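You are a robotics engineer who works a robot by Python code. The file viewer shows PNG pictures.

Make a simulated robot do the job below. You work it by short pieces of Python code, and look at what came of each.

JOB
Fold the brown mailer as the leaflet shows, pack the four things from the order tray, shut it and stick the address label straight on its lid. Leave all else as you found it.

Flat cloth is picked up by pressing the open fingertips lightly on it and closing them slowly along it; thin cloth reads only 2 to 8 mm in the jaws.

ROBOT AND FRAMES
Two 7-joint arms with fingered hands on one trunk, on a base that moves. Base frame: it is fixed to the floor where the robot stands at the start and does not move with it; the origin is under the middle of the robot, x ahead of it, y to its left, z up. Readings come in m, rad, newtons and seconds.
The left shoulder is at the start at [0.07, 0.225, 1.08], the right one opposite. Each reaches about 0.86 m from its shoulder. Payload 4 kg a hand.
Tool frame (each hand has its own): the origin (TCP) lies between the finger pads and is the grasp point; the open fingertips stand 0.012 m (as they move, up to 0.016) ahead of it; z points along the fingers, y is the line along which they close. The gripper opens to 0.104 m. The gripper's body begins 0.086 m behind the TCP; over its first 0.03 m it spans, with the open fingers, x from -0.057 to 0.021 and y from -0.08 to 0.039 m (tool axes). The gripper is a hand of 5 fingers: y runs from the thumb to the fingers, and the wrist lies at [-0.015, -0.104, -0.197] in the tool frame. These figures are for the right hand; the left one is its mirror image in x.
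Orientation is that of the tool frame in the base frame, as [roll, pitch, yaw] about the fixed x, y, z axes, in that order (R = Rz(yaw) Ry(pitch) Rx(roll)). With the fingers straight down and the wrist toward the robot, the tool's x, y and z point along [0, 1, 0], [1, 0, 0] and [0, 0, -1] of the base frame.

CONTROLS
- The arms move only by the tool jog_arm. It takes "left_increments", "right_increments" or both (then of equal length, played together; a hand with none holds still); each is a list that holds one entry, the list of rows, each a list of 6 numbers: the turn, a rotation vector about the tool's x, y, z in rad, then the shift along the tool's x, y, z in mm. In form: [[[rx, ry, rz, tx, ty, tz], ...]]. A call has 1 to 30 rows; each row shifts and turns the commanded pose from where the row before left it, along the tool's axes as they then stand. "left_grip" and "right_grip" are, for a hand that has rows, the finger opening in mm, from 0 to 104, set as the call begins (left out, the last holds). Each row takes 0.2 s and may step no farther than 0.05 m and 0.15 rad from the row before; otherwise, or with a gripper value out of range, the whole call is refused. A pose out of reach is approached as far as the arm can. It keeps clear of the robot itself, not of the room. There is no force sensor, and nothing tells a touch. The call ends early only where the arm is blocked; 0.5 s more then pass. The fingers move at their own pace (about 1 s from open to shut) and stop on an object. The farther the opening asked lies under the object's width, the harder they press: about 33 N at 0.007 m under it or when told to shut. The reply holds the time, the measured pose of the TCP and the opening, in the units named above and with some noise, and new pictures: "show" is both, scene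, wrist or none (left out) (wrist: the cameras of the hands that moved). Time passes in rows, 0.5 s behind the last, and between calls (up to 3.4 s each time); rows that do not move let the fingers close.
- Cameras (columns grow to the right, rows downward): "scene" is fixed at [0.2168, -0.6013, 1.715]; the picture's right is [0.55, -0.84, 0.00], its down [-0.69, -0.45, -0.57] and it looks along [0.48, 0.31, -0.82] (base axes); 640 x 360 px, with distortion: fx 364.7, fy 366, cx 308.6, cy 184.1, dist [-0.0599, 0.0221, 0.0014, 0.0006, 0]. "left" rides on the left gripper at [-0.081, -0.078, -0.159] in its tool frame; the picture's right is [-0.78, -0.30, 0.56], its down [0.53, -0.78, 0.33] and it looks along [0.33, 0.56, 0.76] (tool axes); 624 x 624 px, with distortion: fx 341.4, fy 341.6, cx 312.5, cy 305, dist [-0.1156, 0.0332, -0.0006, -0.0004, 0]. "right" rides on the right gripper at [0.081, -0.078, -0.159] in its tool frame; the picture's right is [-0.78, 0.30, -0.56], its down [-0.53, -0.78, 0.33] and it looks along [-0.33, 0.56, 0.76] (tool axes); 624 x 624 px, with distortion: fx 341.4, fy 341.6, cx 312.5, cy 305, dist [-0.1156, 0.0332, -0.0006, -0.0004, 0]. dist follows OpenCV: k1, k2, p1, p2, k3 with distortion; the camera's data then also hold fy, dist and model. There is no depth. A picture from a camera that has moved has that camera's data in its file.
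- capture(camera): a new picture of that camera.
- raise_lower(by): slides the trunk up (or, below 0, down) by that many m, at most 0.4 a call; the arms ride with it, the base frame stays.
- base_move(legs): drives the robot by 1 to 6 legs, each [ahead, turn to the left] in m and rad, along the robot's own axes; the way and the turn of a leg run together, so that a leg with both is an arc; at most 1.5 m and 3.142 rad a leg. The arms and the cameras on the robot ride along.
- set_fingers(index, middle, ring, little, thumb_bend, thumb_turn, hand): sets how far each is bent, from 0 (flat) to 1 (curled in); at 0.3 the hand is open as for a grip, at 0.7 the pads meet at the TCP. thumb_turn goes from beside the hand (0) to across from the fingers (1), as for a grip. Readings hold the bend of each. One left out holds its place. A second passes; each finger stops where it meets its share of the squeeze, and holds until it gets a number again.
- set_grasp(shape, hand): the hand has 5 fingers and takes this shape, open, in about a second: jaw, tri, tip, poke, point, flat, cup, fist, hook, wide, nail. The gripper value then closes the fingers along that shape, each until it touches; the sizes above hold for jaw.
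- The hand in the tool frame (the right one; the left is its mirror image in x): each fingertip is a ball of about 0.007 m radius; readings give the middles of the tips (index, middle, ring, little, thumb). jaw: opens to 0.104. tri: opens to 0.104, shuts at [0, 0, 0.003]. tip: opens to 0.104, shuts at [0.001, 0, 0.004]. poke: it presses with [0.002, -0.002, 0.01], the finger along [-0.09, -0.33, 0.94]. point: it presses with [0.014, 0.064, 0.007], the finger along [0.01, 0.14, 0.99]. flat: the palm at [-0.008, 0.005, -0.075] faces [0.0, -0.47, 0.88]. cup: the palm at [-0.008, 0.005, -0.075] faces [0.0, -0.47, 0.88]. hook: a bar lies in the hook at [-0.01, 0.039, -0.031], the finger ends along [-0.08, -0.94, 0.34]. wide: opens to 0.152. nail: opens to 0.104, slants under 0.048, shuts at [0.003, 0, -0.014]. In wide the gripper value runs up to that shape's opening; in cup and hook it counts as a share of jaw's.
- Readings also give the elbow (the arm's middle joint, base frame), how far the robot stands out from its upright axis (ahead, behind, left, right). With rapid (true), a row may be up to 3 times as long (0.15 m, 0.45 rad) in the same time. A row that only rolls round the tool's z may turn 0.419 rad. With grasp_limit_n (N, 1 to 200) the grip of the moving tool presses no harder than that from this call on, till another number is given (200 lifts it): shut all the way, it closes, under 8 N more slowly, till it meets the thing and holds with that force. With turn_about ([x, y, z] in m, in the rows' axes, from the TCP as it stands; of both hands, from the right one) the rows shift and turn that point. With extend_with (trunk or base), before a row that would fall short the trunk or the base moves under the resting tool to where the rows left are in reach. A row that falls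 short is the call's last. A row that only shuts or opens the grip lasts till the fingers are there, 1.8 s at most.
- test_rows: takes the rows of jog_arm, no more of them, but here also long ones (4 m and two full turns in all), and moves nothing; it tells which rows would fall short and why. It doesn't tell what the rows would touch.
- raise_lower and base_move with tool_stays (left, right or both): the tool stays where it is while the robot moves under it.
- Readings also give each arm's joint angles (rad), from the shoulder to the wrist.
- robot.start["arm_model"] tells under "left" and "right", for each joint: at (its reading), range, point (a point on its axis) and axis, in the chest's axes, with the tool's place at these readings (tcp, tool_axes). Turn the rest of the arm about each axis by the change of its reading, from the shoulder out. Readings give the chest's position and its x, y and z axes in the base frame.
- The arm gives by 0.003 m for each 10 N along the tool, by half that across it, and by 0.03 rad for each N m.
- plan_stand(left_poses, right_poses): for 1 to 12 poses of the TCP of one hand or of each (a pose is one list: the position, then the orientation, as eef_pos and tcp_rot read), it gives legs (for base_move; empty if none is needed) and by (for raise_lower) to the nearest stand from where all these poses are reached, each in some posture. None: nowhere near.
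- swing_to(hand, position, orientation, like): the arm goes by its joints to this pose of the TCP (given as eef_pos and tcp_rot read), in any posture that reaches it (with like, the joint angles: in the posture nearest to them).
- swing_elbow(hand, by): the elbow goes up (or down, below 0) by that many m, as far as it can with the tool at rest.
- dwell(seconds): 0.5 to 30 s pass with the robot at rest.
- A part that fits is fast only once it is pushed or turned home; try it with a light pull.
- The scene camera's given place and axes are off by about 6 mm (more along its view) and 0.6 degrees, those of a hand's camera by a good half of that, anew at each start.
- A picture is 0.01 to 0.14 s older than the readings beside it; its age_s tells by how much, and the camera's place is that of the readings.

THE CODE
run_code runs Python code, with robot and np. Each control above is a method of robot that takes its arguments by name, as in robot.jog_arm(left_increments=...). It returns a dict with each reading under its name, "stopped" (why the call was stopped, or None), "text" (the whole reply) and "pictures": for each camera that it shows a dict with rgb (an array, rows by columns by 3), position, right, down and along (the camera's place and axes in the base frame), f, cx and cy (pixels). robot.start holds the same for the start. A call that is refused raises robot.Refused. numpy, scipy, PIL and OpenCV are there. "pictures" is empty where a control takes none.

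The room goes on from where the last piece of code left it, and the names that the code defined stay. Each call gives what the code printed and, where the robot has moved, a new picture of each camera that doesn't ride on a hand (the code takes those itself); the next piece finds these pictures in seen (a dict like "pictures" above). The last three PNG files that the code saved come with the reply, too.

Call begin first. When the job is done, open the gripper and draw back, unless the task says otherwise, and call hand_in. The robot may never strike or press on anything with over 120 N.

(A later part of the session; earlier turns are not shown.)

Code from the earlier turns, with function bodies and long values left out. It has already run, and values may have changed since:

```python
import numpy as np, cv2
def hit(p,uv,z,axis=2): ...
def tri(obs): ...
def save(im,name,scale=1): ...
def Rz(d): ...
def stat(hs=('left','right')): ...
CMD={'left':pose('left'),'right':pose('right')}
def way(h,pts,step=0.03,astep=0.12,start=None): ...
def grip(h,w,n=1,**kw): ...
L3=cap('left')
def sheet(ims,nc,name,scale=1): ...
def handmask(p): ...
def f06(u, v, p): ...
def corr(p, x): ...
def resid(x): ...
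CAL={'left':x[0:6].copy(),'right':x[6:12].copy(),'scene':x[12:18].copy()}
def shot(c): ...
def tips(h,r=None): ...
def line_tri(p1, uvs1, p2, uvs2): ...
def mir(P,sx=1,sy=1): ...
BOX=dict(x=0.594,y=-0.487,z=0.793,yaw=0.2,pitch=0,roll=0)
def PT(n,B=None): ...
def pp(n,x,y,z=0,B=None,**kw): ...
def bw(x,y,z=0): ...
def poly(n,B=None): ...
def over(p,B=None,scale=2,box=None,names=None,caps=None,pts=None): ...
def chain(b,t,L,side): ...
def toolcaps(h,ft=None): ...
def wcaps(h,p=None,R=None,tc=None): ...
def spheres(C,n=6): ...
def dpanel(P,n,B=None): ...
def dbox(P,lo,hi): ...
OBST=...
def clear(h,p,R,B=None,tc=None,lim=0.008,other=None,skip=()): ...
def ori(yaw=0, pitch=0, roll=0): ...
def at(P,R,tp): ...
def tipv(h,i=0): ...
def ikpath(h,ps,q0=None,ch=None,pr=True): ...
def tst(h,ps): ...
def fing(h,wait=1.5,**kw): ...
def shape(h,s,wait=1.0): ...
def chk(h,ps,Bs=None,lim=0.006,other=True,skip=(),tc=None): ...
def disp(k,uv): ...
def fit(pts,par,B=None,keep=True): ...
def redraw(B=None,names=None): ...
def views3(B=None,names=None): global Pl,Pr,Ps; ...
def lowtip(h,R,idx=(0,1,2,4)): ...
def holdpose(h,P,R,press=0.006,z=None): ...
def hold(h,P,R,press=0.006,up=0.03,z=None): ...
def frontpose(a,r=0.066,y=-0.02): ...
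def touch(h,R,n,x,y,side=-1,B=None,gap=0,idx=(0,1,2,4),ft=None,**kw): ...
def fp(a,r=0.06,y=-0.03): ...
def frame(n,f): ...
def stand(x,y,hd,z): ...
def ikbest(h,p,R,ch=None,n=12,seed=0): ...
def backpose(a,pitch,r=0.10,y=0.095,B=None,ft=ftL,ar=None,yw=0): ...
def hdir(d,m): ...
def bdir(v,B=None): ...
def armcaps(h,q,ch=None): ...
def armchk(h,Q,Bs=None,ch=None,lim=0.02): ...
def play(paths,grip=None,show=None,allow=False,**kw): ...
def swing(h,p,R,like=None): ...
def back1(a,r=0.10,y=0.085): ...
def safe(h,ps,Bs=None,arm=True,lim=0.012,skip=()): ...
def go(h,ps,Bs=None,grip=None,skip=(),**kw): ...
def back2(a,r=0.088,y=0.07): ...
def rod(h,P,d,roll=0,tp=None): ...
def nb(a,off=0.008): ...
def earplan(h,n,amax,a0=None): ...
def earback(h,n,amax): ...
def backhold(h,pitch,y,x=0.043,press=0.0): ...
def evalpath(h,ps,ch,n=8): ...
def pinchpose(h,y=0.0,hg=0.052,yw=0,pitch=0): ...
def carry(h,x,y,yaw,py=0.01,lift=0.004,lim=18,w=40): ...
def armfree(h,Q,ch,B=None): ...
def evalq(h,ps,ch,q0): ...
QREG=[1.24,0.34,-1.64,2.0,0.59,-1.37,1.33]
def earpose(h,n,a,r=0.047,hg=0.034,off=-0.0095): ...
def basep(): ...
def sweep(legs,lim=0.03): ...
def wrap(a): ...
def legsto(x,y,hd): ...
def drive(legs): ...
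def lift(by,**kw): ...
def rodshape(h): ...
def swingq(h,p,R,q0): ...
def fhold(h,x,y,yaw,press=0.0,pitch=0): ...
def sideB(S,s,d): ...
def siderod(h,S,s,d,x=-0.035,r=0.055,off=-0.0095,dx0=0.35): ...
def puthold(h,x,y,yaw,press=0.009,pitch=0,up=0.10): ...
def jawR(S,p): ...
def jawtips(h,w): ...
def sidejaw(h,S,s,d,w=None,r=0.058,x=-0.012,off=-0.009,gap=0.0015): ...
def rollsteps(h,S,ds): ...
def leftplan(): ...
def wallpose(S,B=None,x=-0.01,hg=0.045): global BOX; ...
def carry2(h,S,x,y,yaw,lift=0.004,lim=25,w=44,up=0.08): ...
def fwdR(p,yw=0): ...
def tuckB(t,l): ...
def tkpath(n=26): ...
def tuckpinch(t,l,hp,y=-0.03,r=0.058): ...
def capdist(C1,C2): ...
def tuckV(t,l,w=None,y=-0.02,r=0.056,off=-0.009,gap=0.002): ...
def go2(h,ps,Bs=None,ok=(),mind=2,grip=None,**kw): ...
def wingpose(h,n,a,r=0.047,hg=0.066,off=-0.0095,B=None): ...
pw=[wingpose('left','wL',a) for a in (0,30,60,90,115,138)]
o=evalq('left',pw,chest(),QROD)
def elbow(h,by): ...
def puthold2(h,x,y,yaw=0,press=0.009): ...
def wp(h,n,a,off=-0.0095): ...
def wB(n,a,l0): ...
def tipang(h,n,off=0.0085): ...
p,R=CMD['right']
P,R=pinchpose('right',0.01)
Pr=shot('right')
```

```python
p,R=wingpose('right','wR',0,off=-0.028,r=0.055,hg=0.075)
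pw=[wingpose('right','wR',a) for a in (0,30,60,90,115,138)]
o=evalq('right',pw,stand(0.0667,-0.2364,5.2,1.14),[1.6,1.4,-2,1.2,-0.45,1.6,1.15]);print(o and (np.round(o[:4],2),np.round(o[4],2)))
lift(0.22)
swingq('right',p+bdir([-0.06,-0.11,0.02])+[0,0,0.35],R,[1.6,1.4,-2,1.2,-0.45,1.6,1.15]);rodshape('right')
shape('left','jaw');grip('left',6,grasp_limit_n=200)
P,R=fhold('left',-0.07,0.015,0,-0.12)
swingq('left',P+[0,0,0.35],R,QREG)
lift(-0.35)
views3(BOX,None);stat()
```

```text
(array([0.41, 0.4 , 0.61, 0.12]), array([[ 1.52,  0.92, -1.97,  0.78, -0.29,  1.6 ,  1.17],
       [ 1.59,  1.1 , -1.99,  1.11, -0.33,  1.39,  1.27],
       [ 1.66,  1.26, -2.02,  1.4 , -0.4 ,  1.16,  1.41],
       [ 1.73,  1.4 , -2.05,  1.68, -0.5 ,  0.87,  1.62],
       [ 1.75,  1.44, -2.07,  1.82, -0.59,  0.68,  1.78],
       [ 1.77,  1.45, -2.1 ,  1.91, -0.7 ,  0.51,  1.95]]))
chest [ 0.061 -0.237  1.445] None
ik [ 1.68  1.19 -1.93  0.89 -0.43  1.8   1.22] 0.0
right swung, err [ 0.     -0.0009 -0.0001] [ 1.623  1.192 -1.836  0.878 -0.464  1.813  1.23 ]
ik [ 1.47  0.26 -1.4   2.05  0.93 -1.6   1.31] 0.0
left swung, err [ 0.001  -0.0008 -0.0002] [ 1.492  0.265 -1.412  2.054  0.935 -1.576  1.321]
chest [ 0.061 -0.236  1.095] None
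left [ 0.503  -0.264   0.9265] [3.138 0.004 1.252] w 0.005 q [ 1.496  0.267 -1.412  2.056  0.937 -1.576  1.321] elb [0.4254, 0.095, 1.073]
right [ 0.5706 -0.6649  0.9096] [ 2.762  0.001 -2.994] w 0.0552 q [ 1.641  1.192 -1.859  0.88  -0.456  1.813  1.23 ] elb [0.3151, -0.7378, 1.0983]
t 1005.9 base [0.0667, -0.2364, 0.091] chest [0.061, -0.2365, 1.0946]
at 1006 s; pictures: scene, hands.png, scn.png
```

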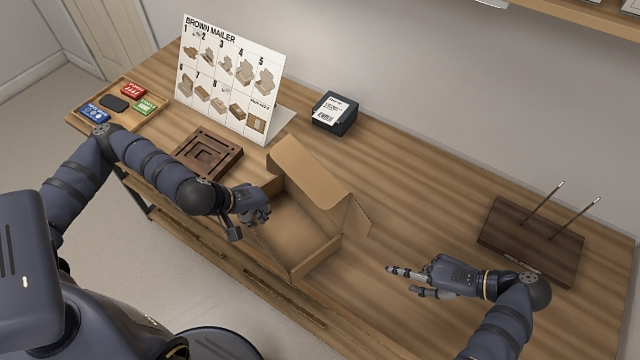

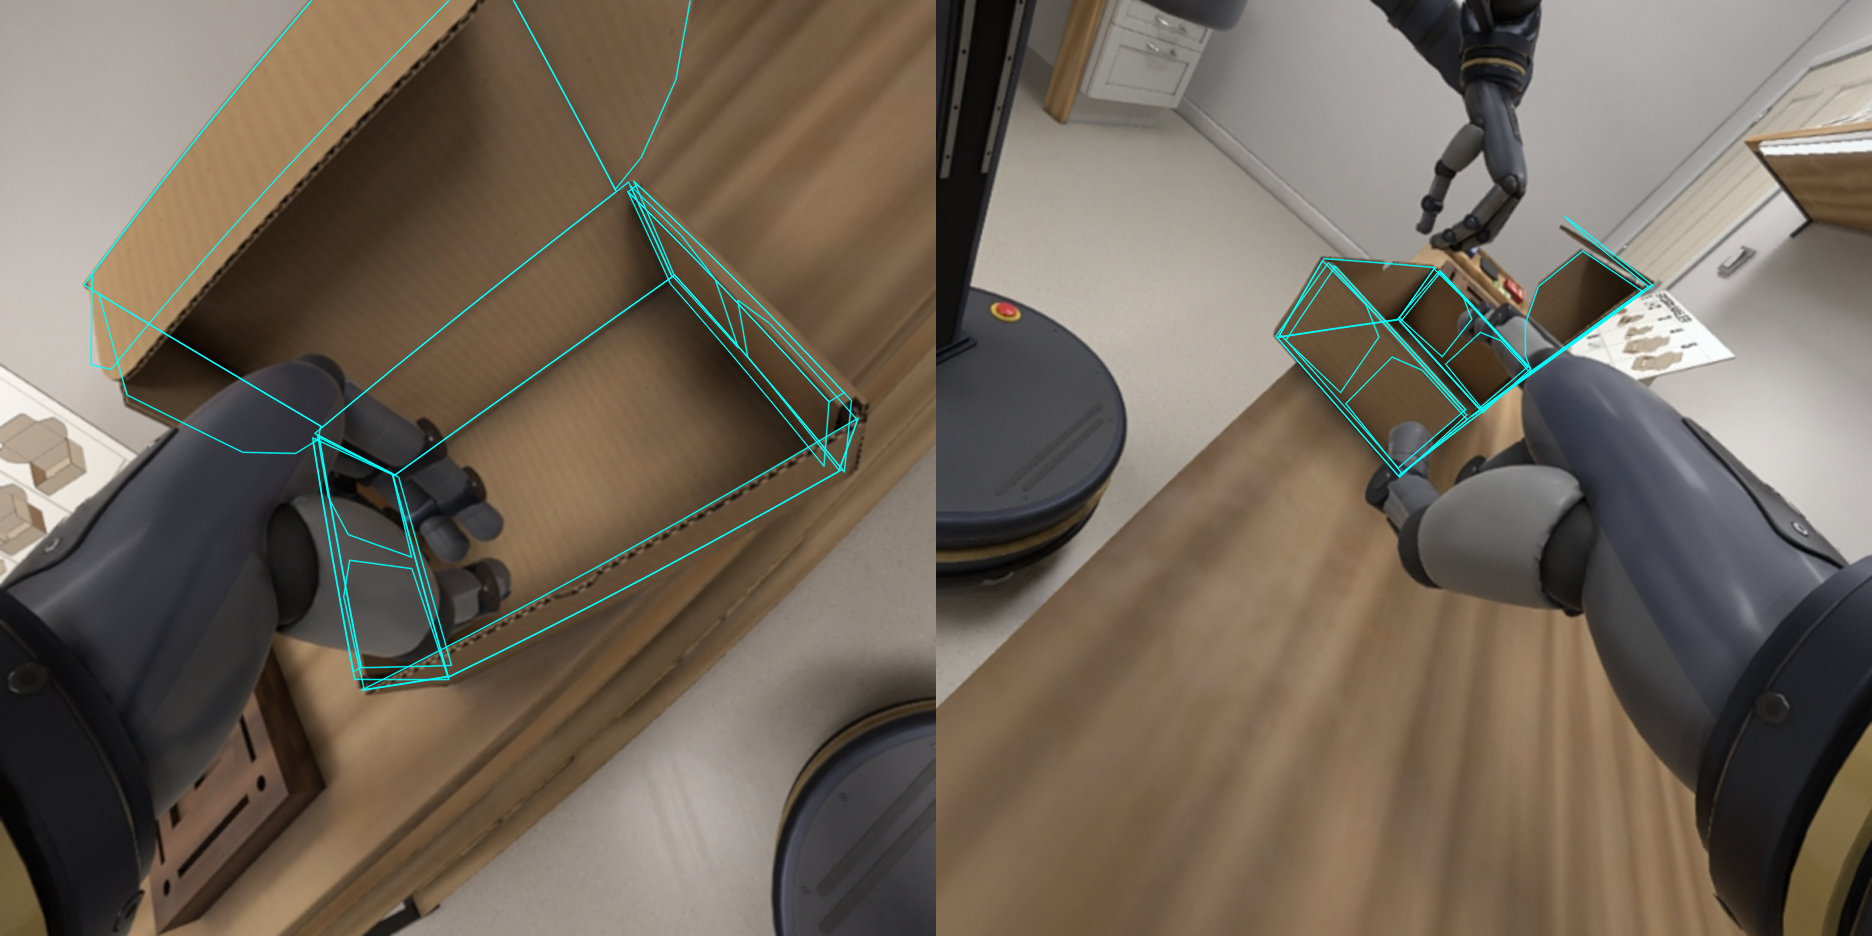

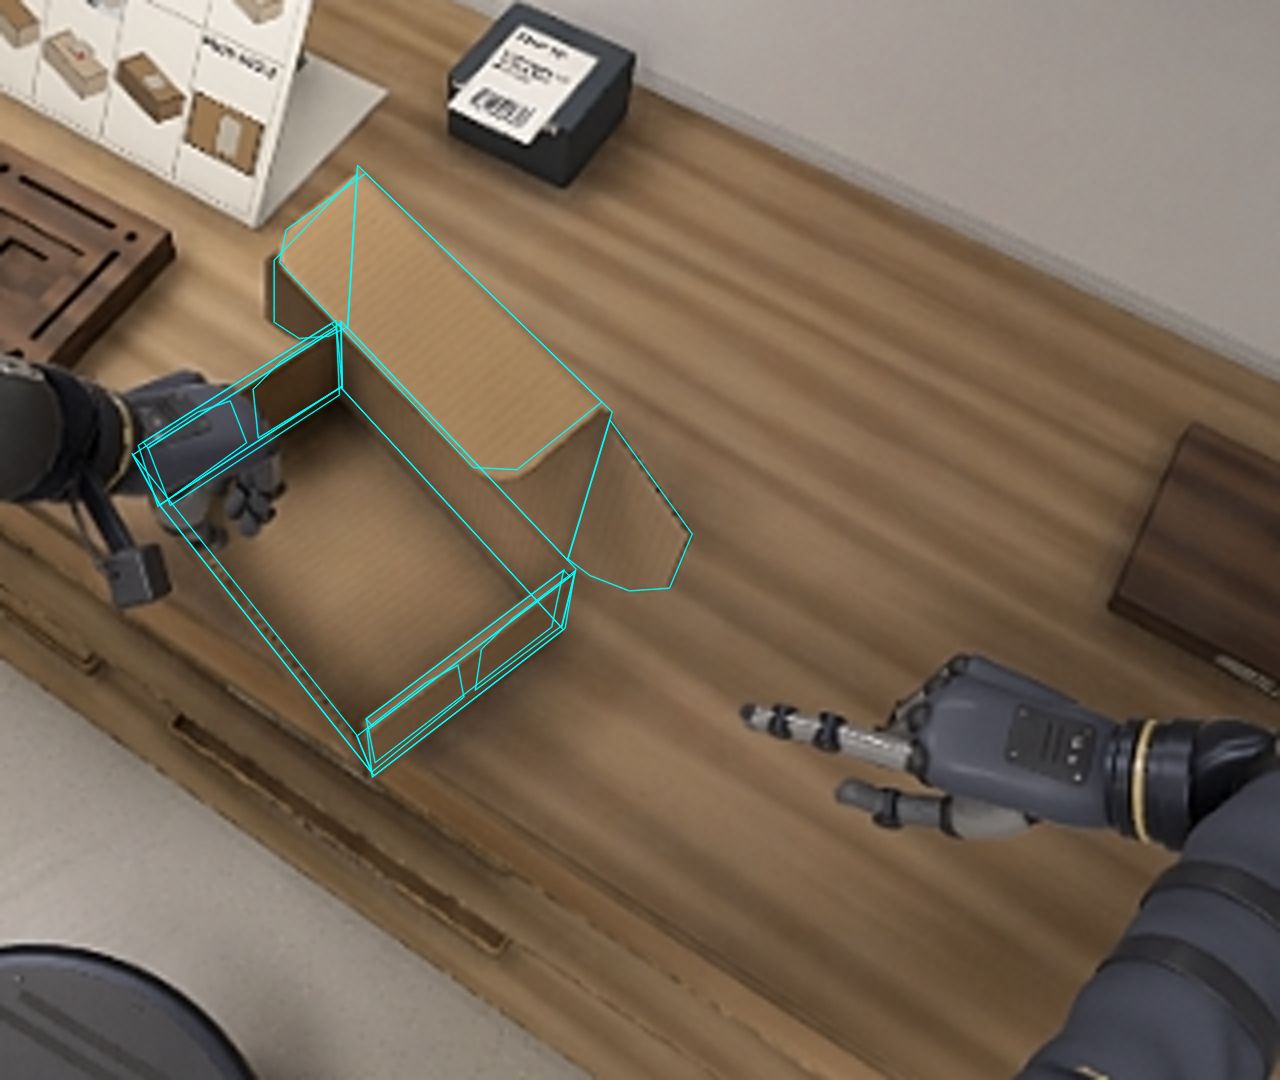

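```python
BOX.update(tuck=108,wL=97)
puthold2('left',0.035,0.012)
l0=BOX['lid']
def wB(n,a,l0): return dict(BOX,**{n:a,'lid':np.interp(a,[0,20,42,60,92,135],[l0,10,16,16,8,-3])})
p,R=wp('right','wR',0,-0.028)
ps=way('right',[(p+bdir([0,-0.07,0.01]),R),(p,R)],step=0.02);ps+=way('right',[wp('right','wR',0)],start=ps[-1],step=0.008);Bs=[BOX]*len(ps)
angs=list(np.arange(0,20,4))+list(np.arange(20,93,6))
ps+=[wp('right','wR',a) for a in angs];Bs+=[wB('wR',a,l0) for a in angs]
go2('right',ps,Bs,ok=('wR',));BOX.update(Bs[-1])
views3(BOX,None);print(tipv('right'),tipang('right','wR'))
```

```text
left near: {'floor': ('t2', -8, 12), 'table': ('f02', -7, 12), 'back': ('f10', 12, 12)}
left every row is in reach
left at [ 0.6006 -0.2979  0.8042] err mm [-0.2  1.3  8.1] deg [-0.1 -0.2  0.2] w 0.0077
right near: {'wR': ('f02', 2, 10)}
right every row is in reach
right at [ 0.546  -0.5112  0.8936] err mm [-4.4 -0.8  2.5] deg [-0.2 -0.5  0.1] w 0.0602
[ 0.0103  0.0996 -0.0299] (np.float64(90.5), array([ 0.2489, -0.1714, -0.0086]))
at 1015 s; pictures: scene, hands.png, scn.png
```

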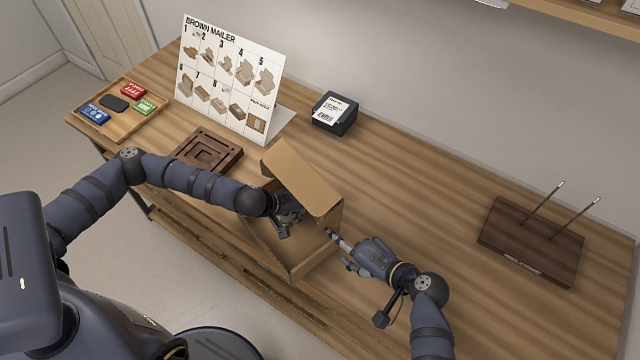

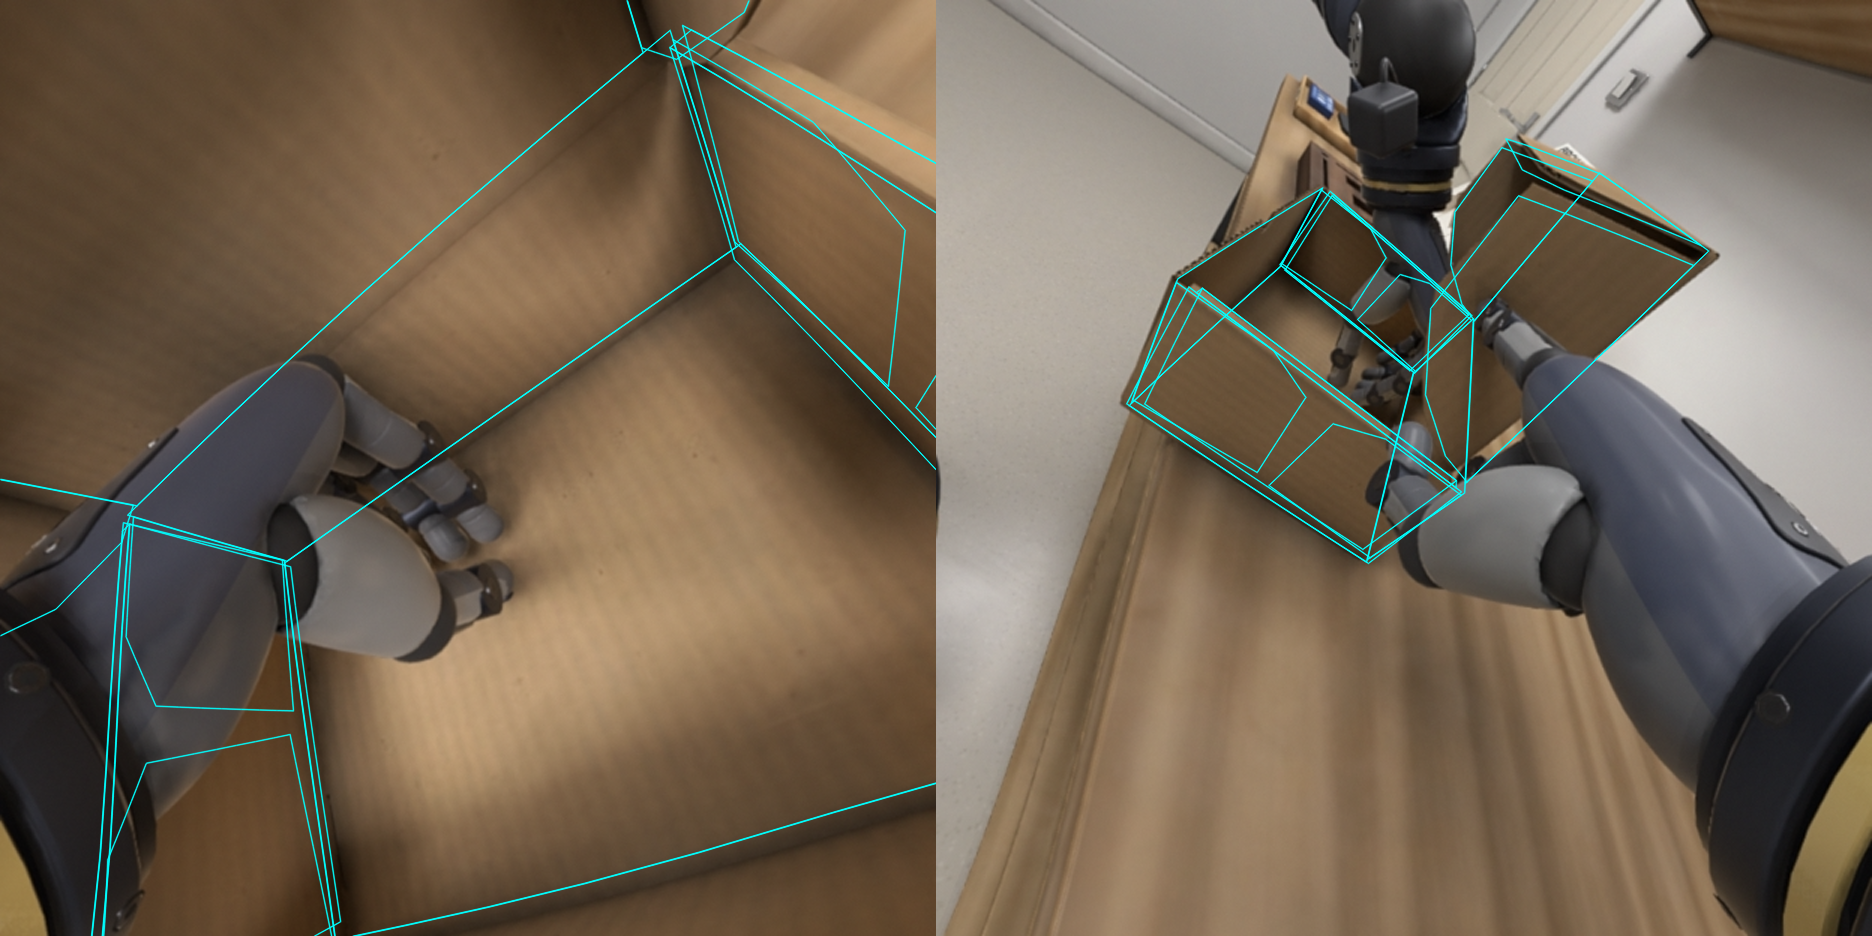

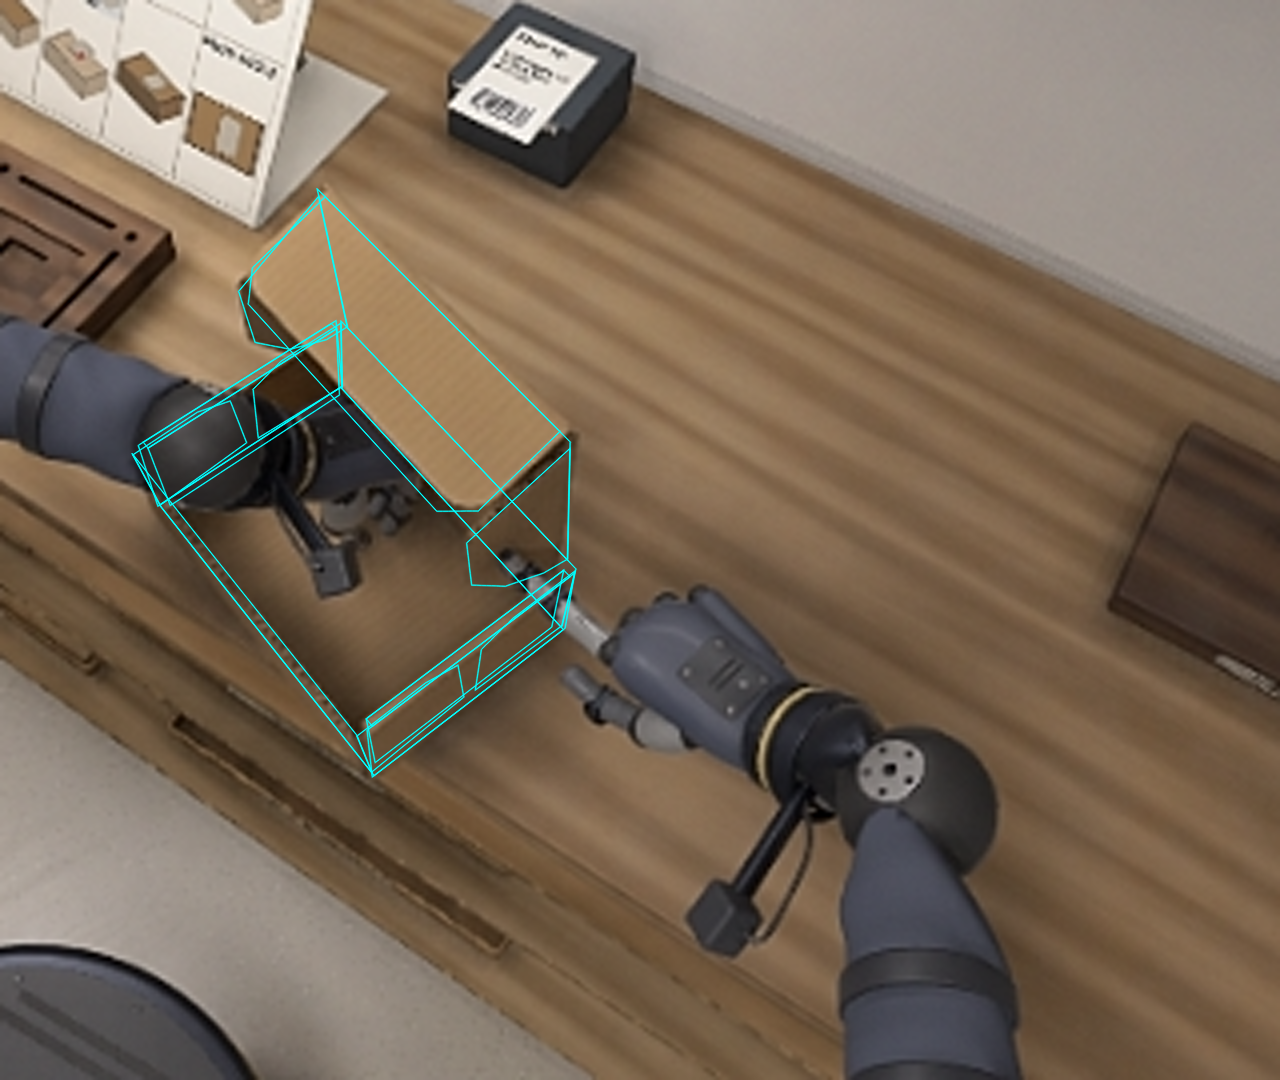

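```python
angs=list(np.arange(98,141,6))
go2('right',[wp('right','wR',a) for a in angs],[wB('wR',a,l0) for a in angs],ok=('wR',));BOX.update(wB('wR',138,l0),lid=-5.5)
a,c=tipang('right','wR');print(a,c)
if a<133:
    p,R=CMD['right'];go('right',way('right',[p+bdir([0.002,0.006,0])],step=0.003));print(tipang('right','wR'))
A=shot('right')
ps=[wp('right','wR',a) for a in (130,122,114,106,98,90)]
p,R=ps[-1];ps+=way('right',[p+bdir([0,-0.05,0.005]),p+bdir([0,-0.09,0.02])],start=ps[-1],step=0.015)
BOX.update(wR=97,lid=-4)
go('right',ps)
p,R=CMD['left']
go2('left',way('left',[p+[0,0,0.015],p+bdir([-0.045,0,0.055]),p+bdir([-0.10,0,0.13])],step=0.015),ok=('floor','table'))
views3(BOX,None);save(A['rgb'],'a.png',1)
```

```text
right near: {'wR': ('f02', -1, 1)}
right every row is in reach
right at [ 0.5651 -0.4747  0.9004] err mm [-4.  -0.6  1.1] deg [-0.2 -0.2  0.2] w 0.0532
131.0 [ 0.2355 -0.1742 -0.0084]
right near: {'wR': ('f02', -3, 2)}
right every row is in reach
right at [ 0.5685 -0.4702  0.8998] err mm [-4.3 -1.2  0.5] deg [-0.3 -0.2  0.4] w 0.0552
(np.float64(139.5), array([ 0.2376, -0.1748, -0.0086]))
right near: {'wR': ('f01', -10, 1)}
right every row is in reach
left near: {'floor': ('f02', -2, 0), 'table': ('f02', 0, 0)}
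left every row is in reach
at 1026 s; pictures: scene, hands.png, scn.png, a.png
```

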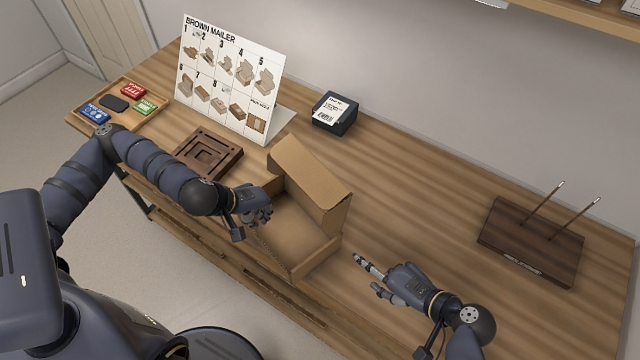

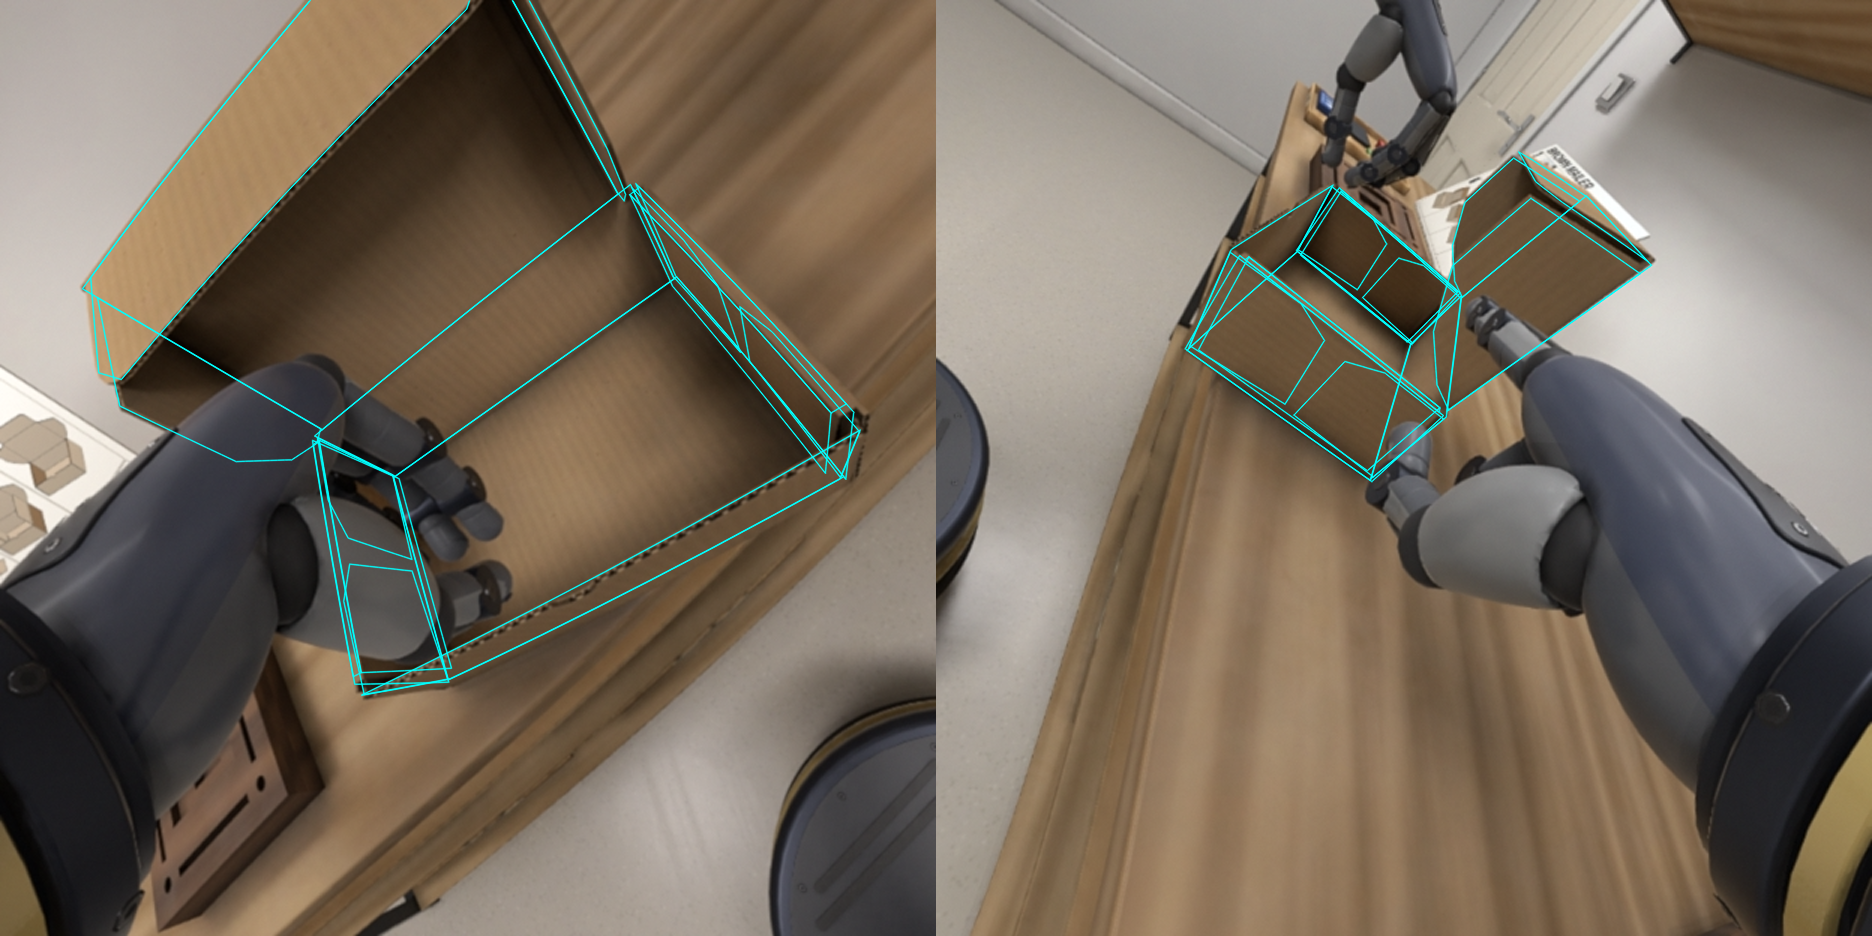

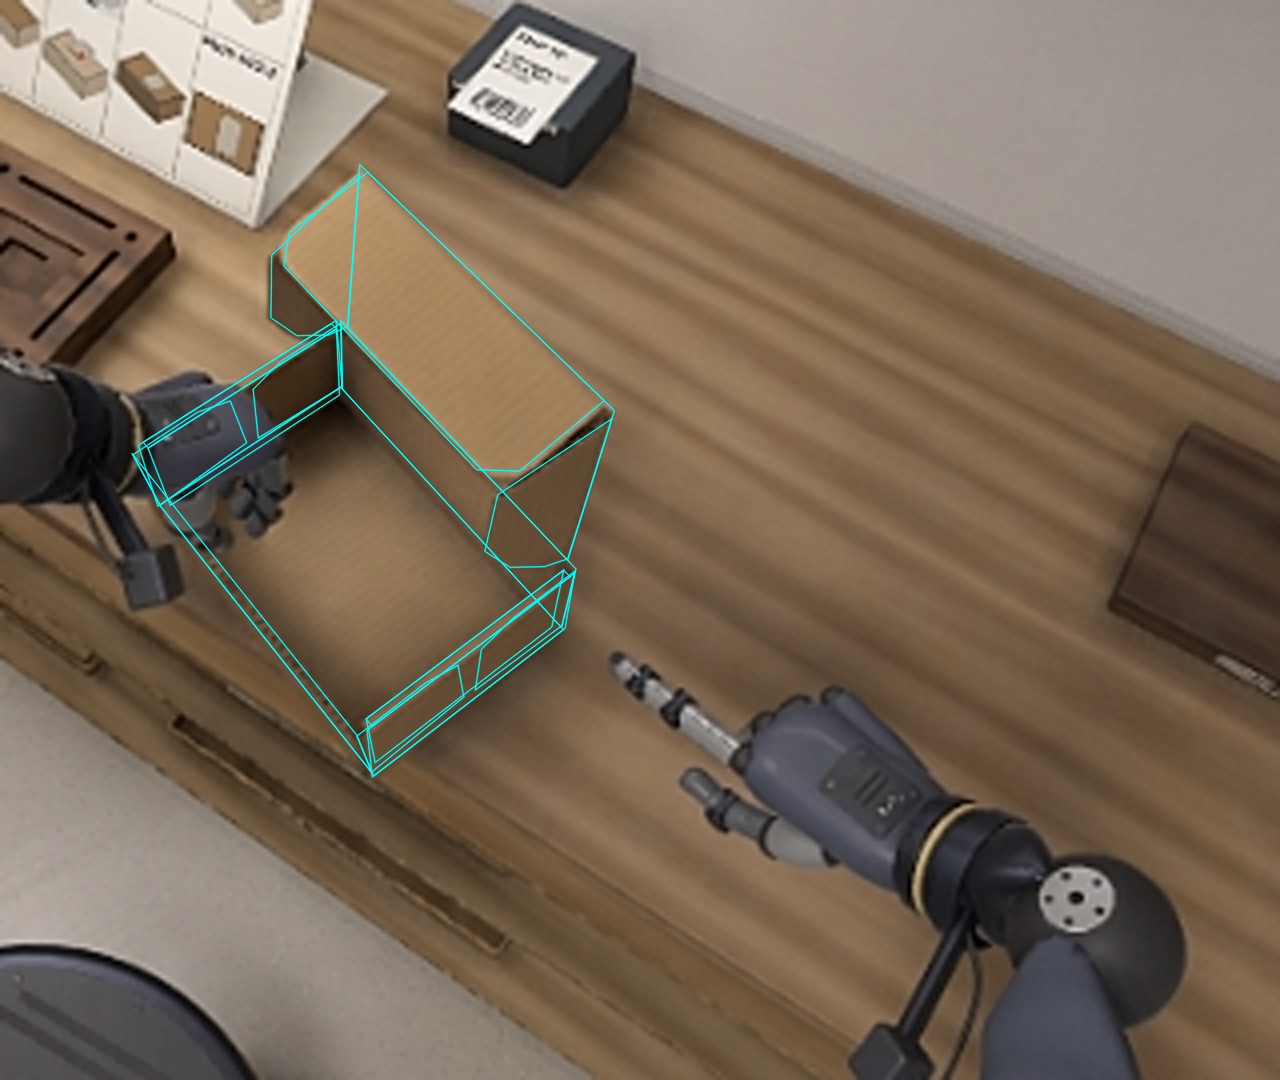

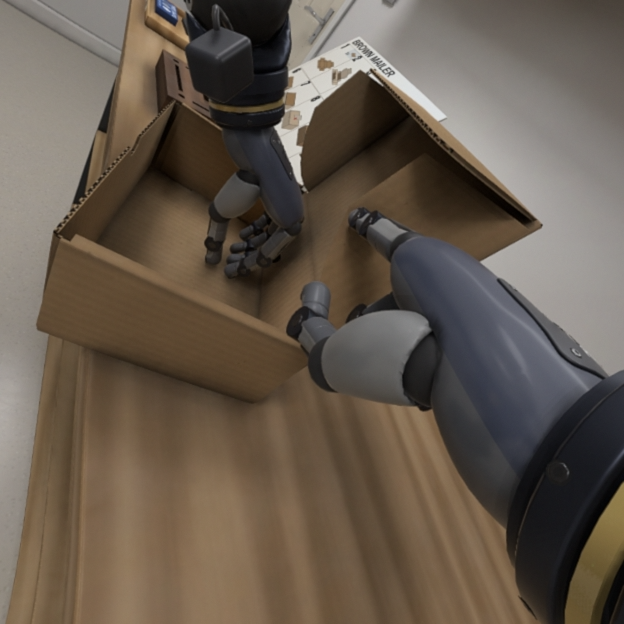

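```python
L3c=corr(L3,CAL['left'])
for nm,uvs,z in [('red',[(493,298),(593,256),(617,322),(515,362)],0.82),('green',[(628,291),(739,249),(762,320),(650,360)],0.81),('blue',[(640,466),(660,535)],0.815),('black',[(486,425),(625,365),(645,415),(505,472)],0.80),('tray',[(430,320),(745,183),(855,520)],0.815)]:
    print(nm,[np.round(hit(L3c,np.array(uv)/1.6,z)[:2],3).tolist() for uv in uvs])
picks=[(np.array([x,y,0.81]),ori(0,0)) for x,y in((0.57,0.57),(0.63,0.57),(0.72,0.56),(0.71,0.45))]
places=[(bw(0.005,y,0.02),Rz(BOX['yaw'])@ori(0,0)) for y in(-0.05,0.05)]+[(bw(-0.1,0,0.14),Rz(BOX['yaw'])@ori(0,0))]
res=[]
for x in (0.12,0.17):
  for y in (-0.16,-0.1,-0.04):
    for hd in (-15,0,15):
      for z in (1.1,1.2):
        ch=stand(x,y,hd,z);o=[evalq('left',[p],ch,[0.9,1.5,-1.3,1.2,0.9,-1.0,0.5]) for p in picks]+[evalq('left',[p],ch,QREG) for p in places]
        if any(v is None for v in o): continue
        res.append((round(min(v[0] for v in o),2),round(max(v[2] for v in o),2),round(min(v[3] for v in o),3),(x,y,hd,z)))
for r in sorted(res,reverse=True)[:8]:print(r)
```

```text
red [[0.755, 0.554], [0.752, 0.471], [0.698, 0.469], [0.699, 0.549]]
green [[0.721, 0.456], [0.72, 0.377], [0.667, 0.378], [0.667, 0.456]]
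blue [[0.597, 0.482], [0.548, 0.481]]
black [[0.666, 0.594], [0.673, 0.475], [0.633, 0.471], [0.624, 0.587]]
tray [[0.763, 0.614], [0.76, 0.36], [0.527, 0.363]]
(0.17, 0.59, 0.084, (0.12, -0.04, -15, 1.2))
(0.1, 0.63, 0.084, (0.12, -0.1, 0, 1.1))
(0.08, 0.62, 0.084, (0.17, -0.1, 0, 1.2))
(0.05, 0.63, 0.066, (0.17, -0.16, -15, 1.1))
(0.05, 0.56, 0.084, (0.17, -0.04, -15, 1.2))
(0.05, 0.56, 0.084, (0.12, -0.04, -15, 1.1))
(0.04, 0.58, 0.074, (0.17, -0.1, -15, 1.1))
(0.04, 0.53, 0.083, (0.17, -0.04, -15, 1.1))
at 1026 s; pictures: none, as the robot has not moved
```

```python
p,R=CMD['right'];go2('right',way('right',[p+[-0.05,-0.05,0.03],np.array([0.40,-0.68,0.95])]))
shape('right','jaw');grip('right',30)
lift(0.26)
drive(legsto(0.12,-0.04,-15));stat()
```

```text
right near: {}
right every row is in reach
right at [ 0.4002 -0.6823  0.9479] err mm [ 0.2 -2.3 -2.1] deg [-0.1 -0.1 -0.1] w 0.0595
chest [ 0.061 -0.237  1.353] None
[[0.0, 1.215], [0.204, 0.0], [0.0, -1.568]] {'shelf': 0.027}
Traceback (most recent call last):
  File "code154", line 4, in <module>
    drive(legsto(0.12,-0.04,-15));stat()
    ~~~~~^^^^^^^^^^^^^^^^^^^^^^^^
  File "code94", line 26, in drive
    if w: raise RuntimeError('sweep')
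          ^^^^^^^^^^^^^^^^^^^^^^^^^^^
RuntimeError: sweep
at 1037 s; pictures: scene
```

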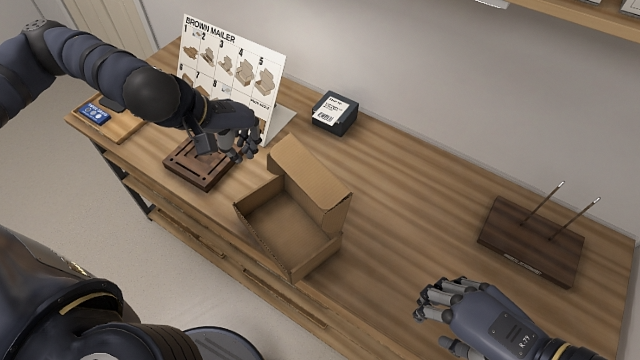

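```python
b=basep();Rb=Rz(np.degrees(b[2]))
pt=np.array([b[0],b[1],0])+Rb@np.array([0.40,-0.27,0])+[0,0,1.12]
swingq('right',pt,Rb@ori(20,0),[1.2,0.9,-1.3,2.2,0.9,-1.2,0.9])
drive(legsto(0.12,-0.04,-15));stat()
```

```text
ik [ 1.12  1.5  -1.26  2.42  1.05 -0.98  0.71] 0.0
right swung, err [ 0.0008 -0.0001 -0.0002] [ 1.264  1.504 -1.405  2.423  1.044 -0.972  0.714]
[[0.0, 1.215], [0.204, 0.0], [0.0, -1.568]] {}
None
[ 0.1161 -0.0429 -0.299 ]
left [ 0.5146 -0.2402  1.1853] [-3.136 -0.003  0.872] w 0.0067 q [ 1.508  0.246 -1.415  2.033  0.951 -1.583  1.326] elb [0.5747, 0.1151, 1.3355]
right [ 0.4253 -0.4216  1.12  ] [-3.14   0.002  1.62 ] w 0.0286 q [ 1.262  1.504 -1.401  2.421  1.045 -0.972  0.712] elb [0.0553, -0.604, 1.3464]
t 1050.0 base [0.1161, -0.0429, -0.299] chest [0.1162, -0.0431, 1.3526]
at 1050 s; pictures: scene
```

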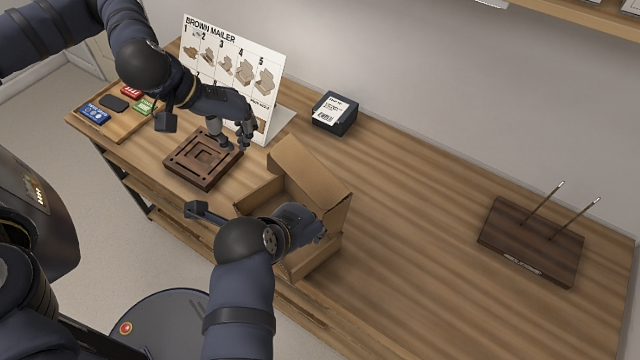

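```python
OBST['tray']=((0.52,0.355,0.79),(0.77,0.62,0.815))
p,R=CMD['right'];go2('right',way('right',[(np.array([0.30,-0.62,1.10]),Rz(-25)@R)]))
ps=way('left',[(np.array([0.56,0.05,1.13]),ori(-20,0)),(np.array([0.60,0.40,1.12]),ori(-10,0))])
go2('left',ps,grip=80);lift(-0.15)
go2('left',way('left',[(np.array([0.60,0.62,0.96]),ori(0,0))]));T1=shot('left');stat(['left'])
go2('left',way('left',[(np.array([0.68,0.58,0.93]),ori(0,0))]));T2=shot('left')
sheet([T1['rgb'],T2['rgb']],2,'a.png',1.5)
```

```text
right near: {}
right every row is in reach
left near: {}
left left hand would fall short: row 9, 10, 11, 12 (row 9: joint 4 at its end (1 is at the shoulder); short by 0.021 m and 0.017 rad; another posture of the arm reaches the last pose; with extend_with the robot looks for a place from which the rows are in reach)
Traceback (most recent call last):
  File "code156", line 4, in <module>
    go2('left',ps,grip=80);lift(-0.15)
    ~~~^^^^^^^^^^^^^^^^^^^
  File "code139", line 4, in go2
    w=safe(h,ps,Bs)
  File "code65", line 13, in safe
    if bad or not ok: raise RuntimeError('not safe %s'%bad)
                      ^^^^^^^^^^^^^^^^^^^^^^^^^^^^^^^^^^^^^
RuntimeError: not safe []
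at 1053 s; pictures: scene
```

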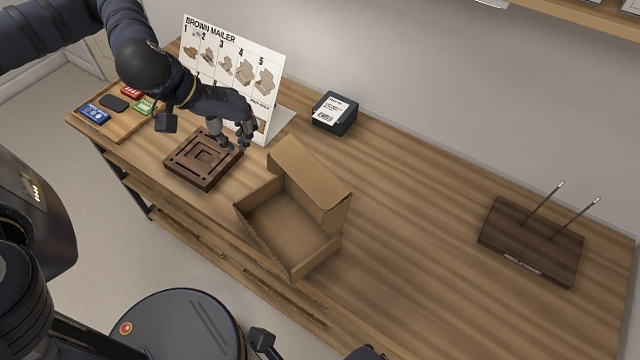

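```python
ps=way('left',[(np.array([0.60,-0.08,1.13]),ori(-25,0)),(np.array([0.655,0.08,1.10]),ori(-15,0)),(np.array([0.655,0.25,1.10]),ori(-10,0)),(np.array([0.60,0.45,1.10]),ori(-5,0))])
go2('left',ps,grip=80);lift(-0.15)
go2('left',way('left',[(np.array([0.60,0.62,0.96]),ori(0,0))]));T1=shot('left');stat(['left'])
go2('left',way('left',[(np.array([0.68,0.56,0.92]),ori(0,0))]));T2=shot('left');stat(['left'])
sheet([T1['rgb'],T2['rgb']],2,'a.png',1.5)
```

```text
left near: {}
left every row is in reach
chest [ 0.117 -0.044  1.213] None
left near: {}
left every row is in reach
left [0.6008 0.6187 0.9597] [3.141 0.    1.573] w 0.0822 q [ 1.466  1.984 -1.721  1.248  2.068 -0.794 -0.641] elb [0.2303, 0.4837, 1.224]
t 1063.2 base [0.1161, -0.0429, -0.297] chest [0.1168, -0.0435, 1.2126]
left near: {}
left every row is in reach
left [0.6789 0.5602 0.9197] [ 3.141 -0.002  1.575] w 0.0822 q [ 1.398  1.782 -1.777  1.251  1.998 -0.614 -0.431] elb [0.2968, 0.4781, 1.2177]
t 1064.5 base [0.1161, -0.0429, -0.297] chest [0.1166, -0.0422, 1.2125]
at 1065 s; pictures: scene, a.png
```

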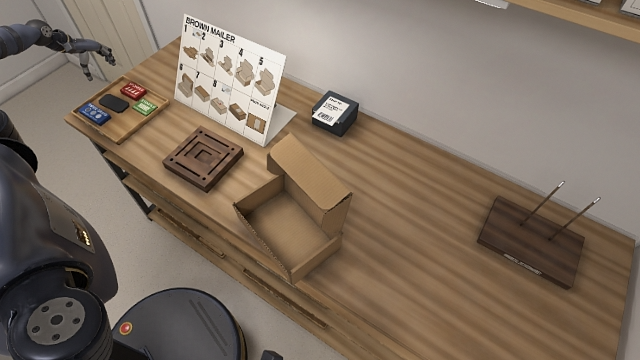

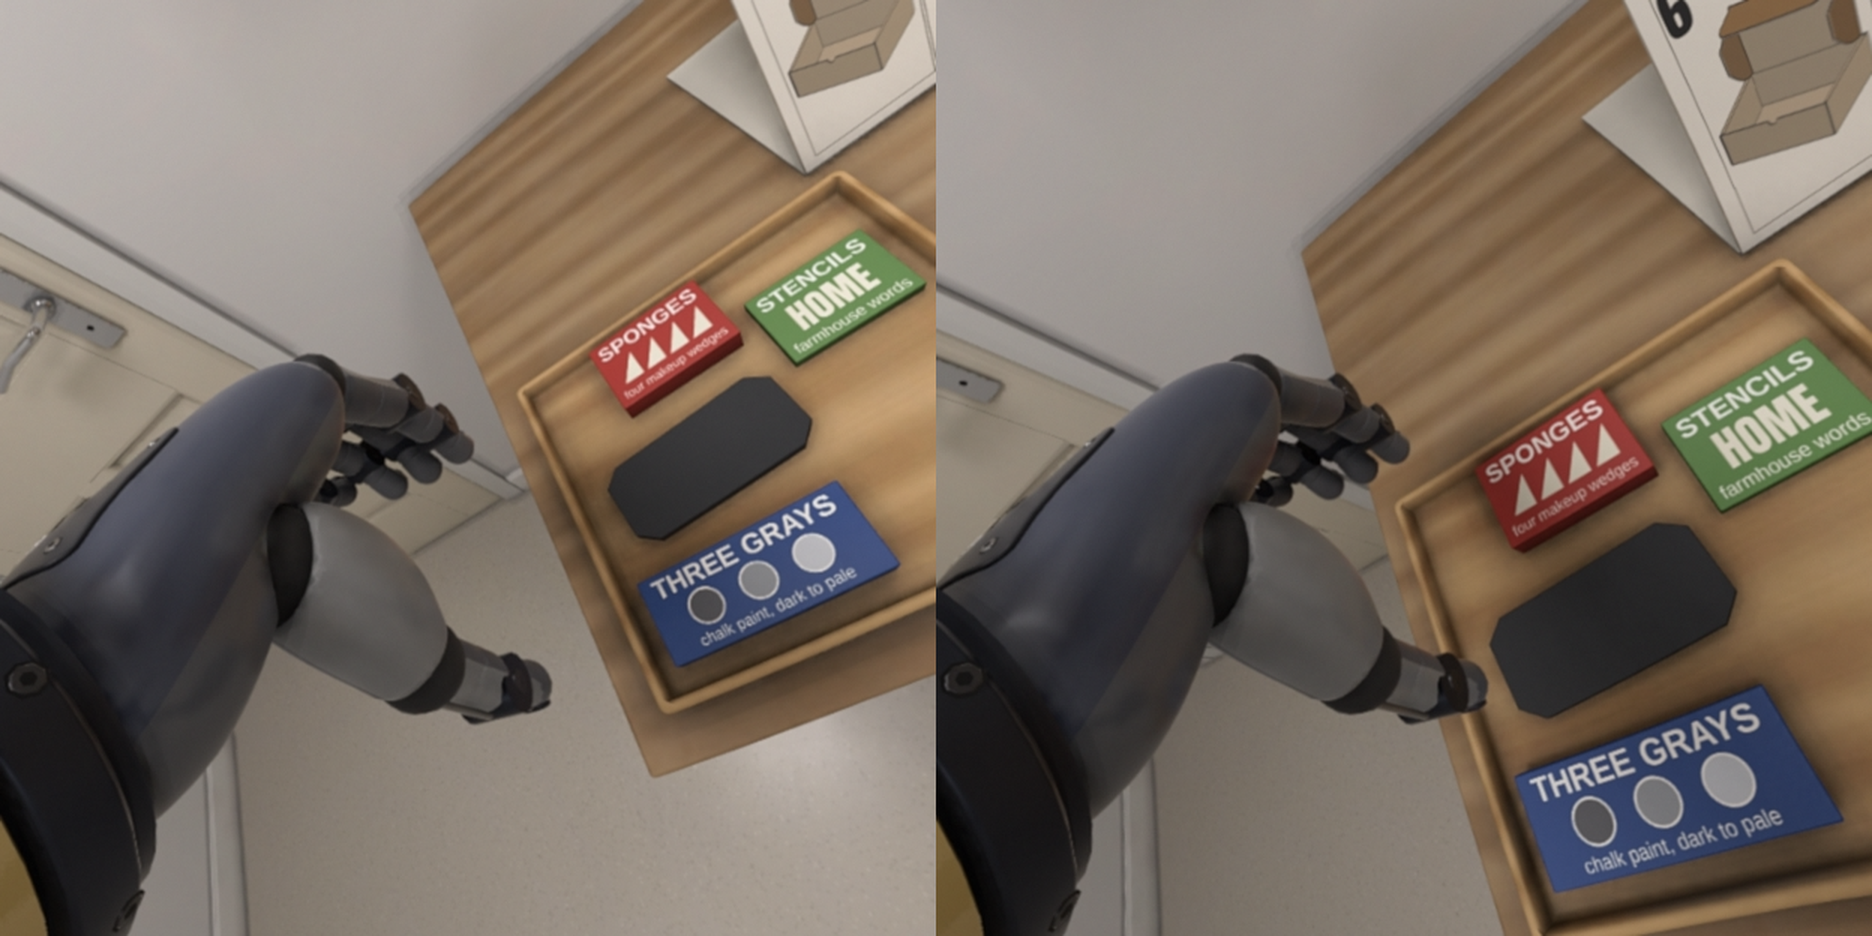

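```python
def t12(a,b,c=None):
    obs=[(T1,np.array(a)/1.5),(T2,(np.array(b)-[936,0])/1.5)]
    if c is not None: obs.append((L3c,np.array(c)/1.6))
    r=tri(obs);return np.round(r[0] if isinstance(r,tuple) else r,4).tolist()
D={'red':[((590,345),(1475,464),(493,298)),((696,281),(1603,388),(593,256)),((741,330),(1657,462),(617,322)),((628,403),(1515,541),(513,359)),((632,416),(1523,550),None)],
'green':[((744,303),(1661,423),(628,291)),((860,229),(1806,338),(739,249)),((797,361),(1724,507),(650,359))],
'blue':[((638,582),(1515,774),None),((836,480),(1761,685),(641,466)),((900,566),(1843,820),(660,535)),((679,666),(1556,893),None)],
'black':[((612,466),(1494,619),(495,409)),((741,378),(1648,524),(606,361)),((773,377),(1687,524),(628,367)),((812,417),(1737,587),(645,407)),((808,444),(1730,624),(636,428)),((665,537),(1551,716),(519,475)),((639,534),(1520,709),None),((608,491),(1490,648),(486,427))],
'tray':[((519,391),(1397,503),(430,320)),((842,172),(1781,259),(745,183))]}
for k,v in D.items():
    print(k);[print('  ',t12(a,b),t12(a,b,c) if c else '') for a,b,c in v]
save(T2['rgb'][200:520,330:624],'a.png',3.5)
```

```text
red
   [0.7486, 0.5491, 0.8295] [0.7483, 0.5493, 0.8304]
   [0.7529, 0.4688, 0.8157] [0.7506, 0.4699, 0.8204]
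   [0.7009, 0.4682, 0.817] [0.6993, 0.4687, 0.8196]
   [0.7008, 0.5494, 0.8189] [0.7006, 0.5496, 0.8201]
   [0.7006, 0.5523, 0.8018] 
green
   [0.7193, 0.4553, 0.8123] [0.7195, 0.4555, 0.8126]
   [0.7167, 0.3792, 0.8134] [0.7194, 0.3771, 0.809]
   [0.6686, 0.454, 0.8069] [0.6675, 0.4549, 0.8104]
blue
   [0.5982, 0.5972, 0.817] 
   [0.5957, 0.4814, 0.8183] [0.5959, 0.4812, 0.8175]
   [0.5469, 0.482, 0.8157] [0.5471, 0.4818, 0.8148]
   [0.5487, 0.5974, 0.8184] 
black
   [0.6699, 0.5784, 0.816] [0.6713, 0.5787, 0.8127]
   [0.6761, 0.4864, 0.8139] [0.6774, 0.4859, 0.8106]
   [0.6688, 0.4711, 0.8072] [0.6681, 0.4714, 0.8092]
   [0.6342, 0.4686, 0.8089] [0.6351, 0.4684, 0.8081]
   [0.6217, 0.4794, 0.8102] [0.6228, 0.479, 0.8079]
   [0.6165, 0.5725, 0.8077] [0.6165, 0.5725, 0.8087]
   [0.6245, 0.5847, 0.8117] 
   [0.6585, 0.5888, 0.8112] [0.6595, 0.5891, 0.8106]
tray
   [0.7651, 0.6123, 0.8127] [0.7623, 0.6114, 0.8166]
   [0.7605, 0.359, 0.8131] [0.7606, 0.3592, 0.8135]
at 1065 s; pictures: a.png
```

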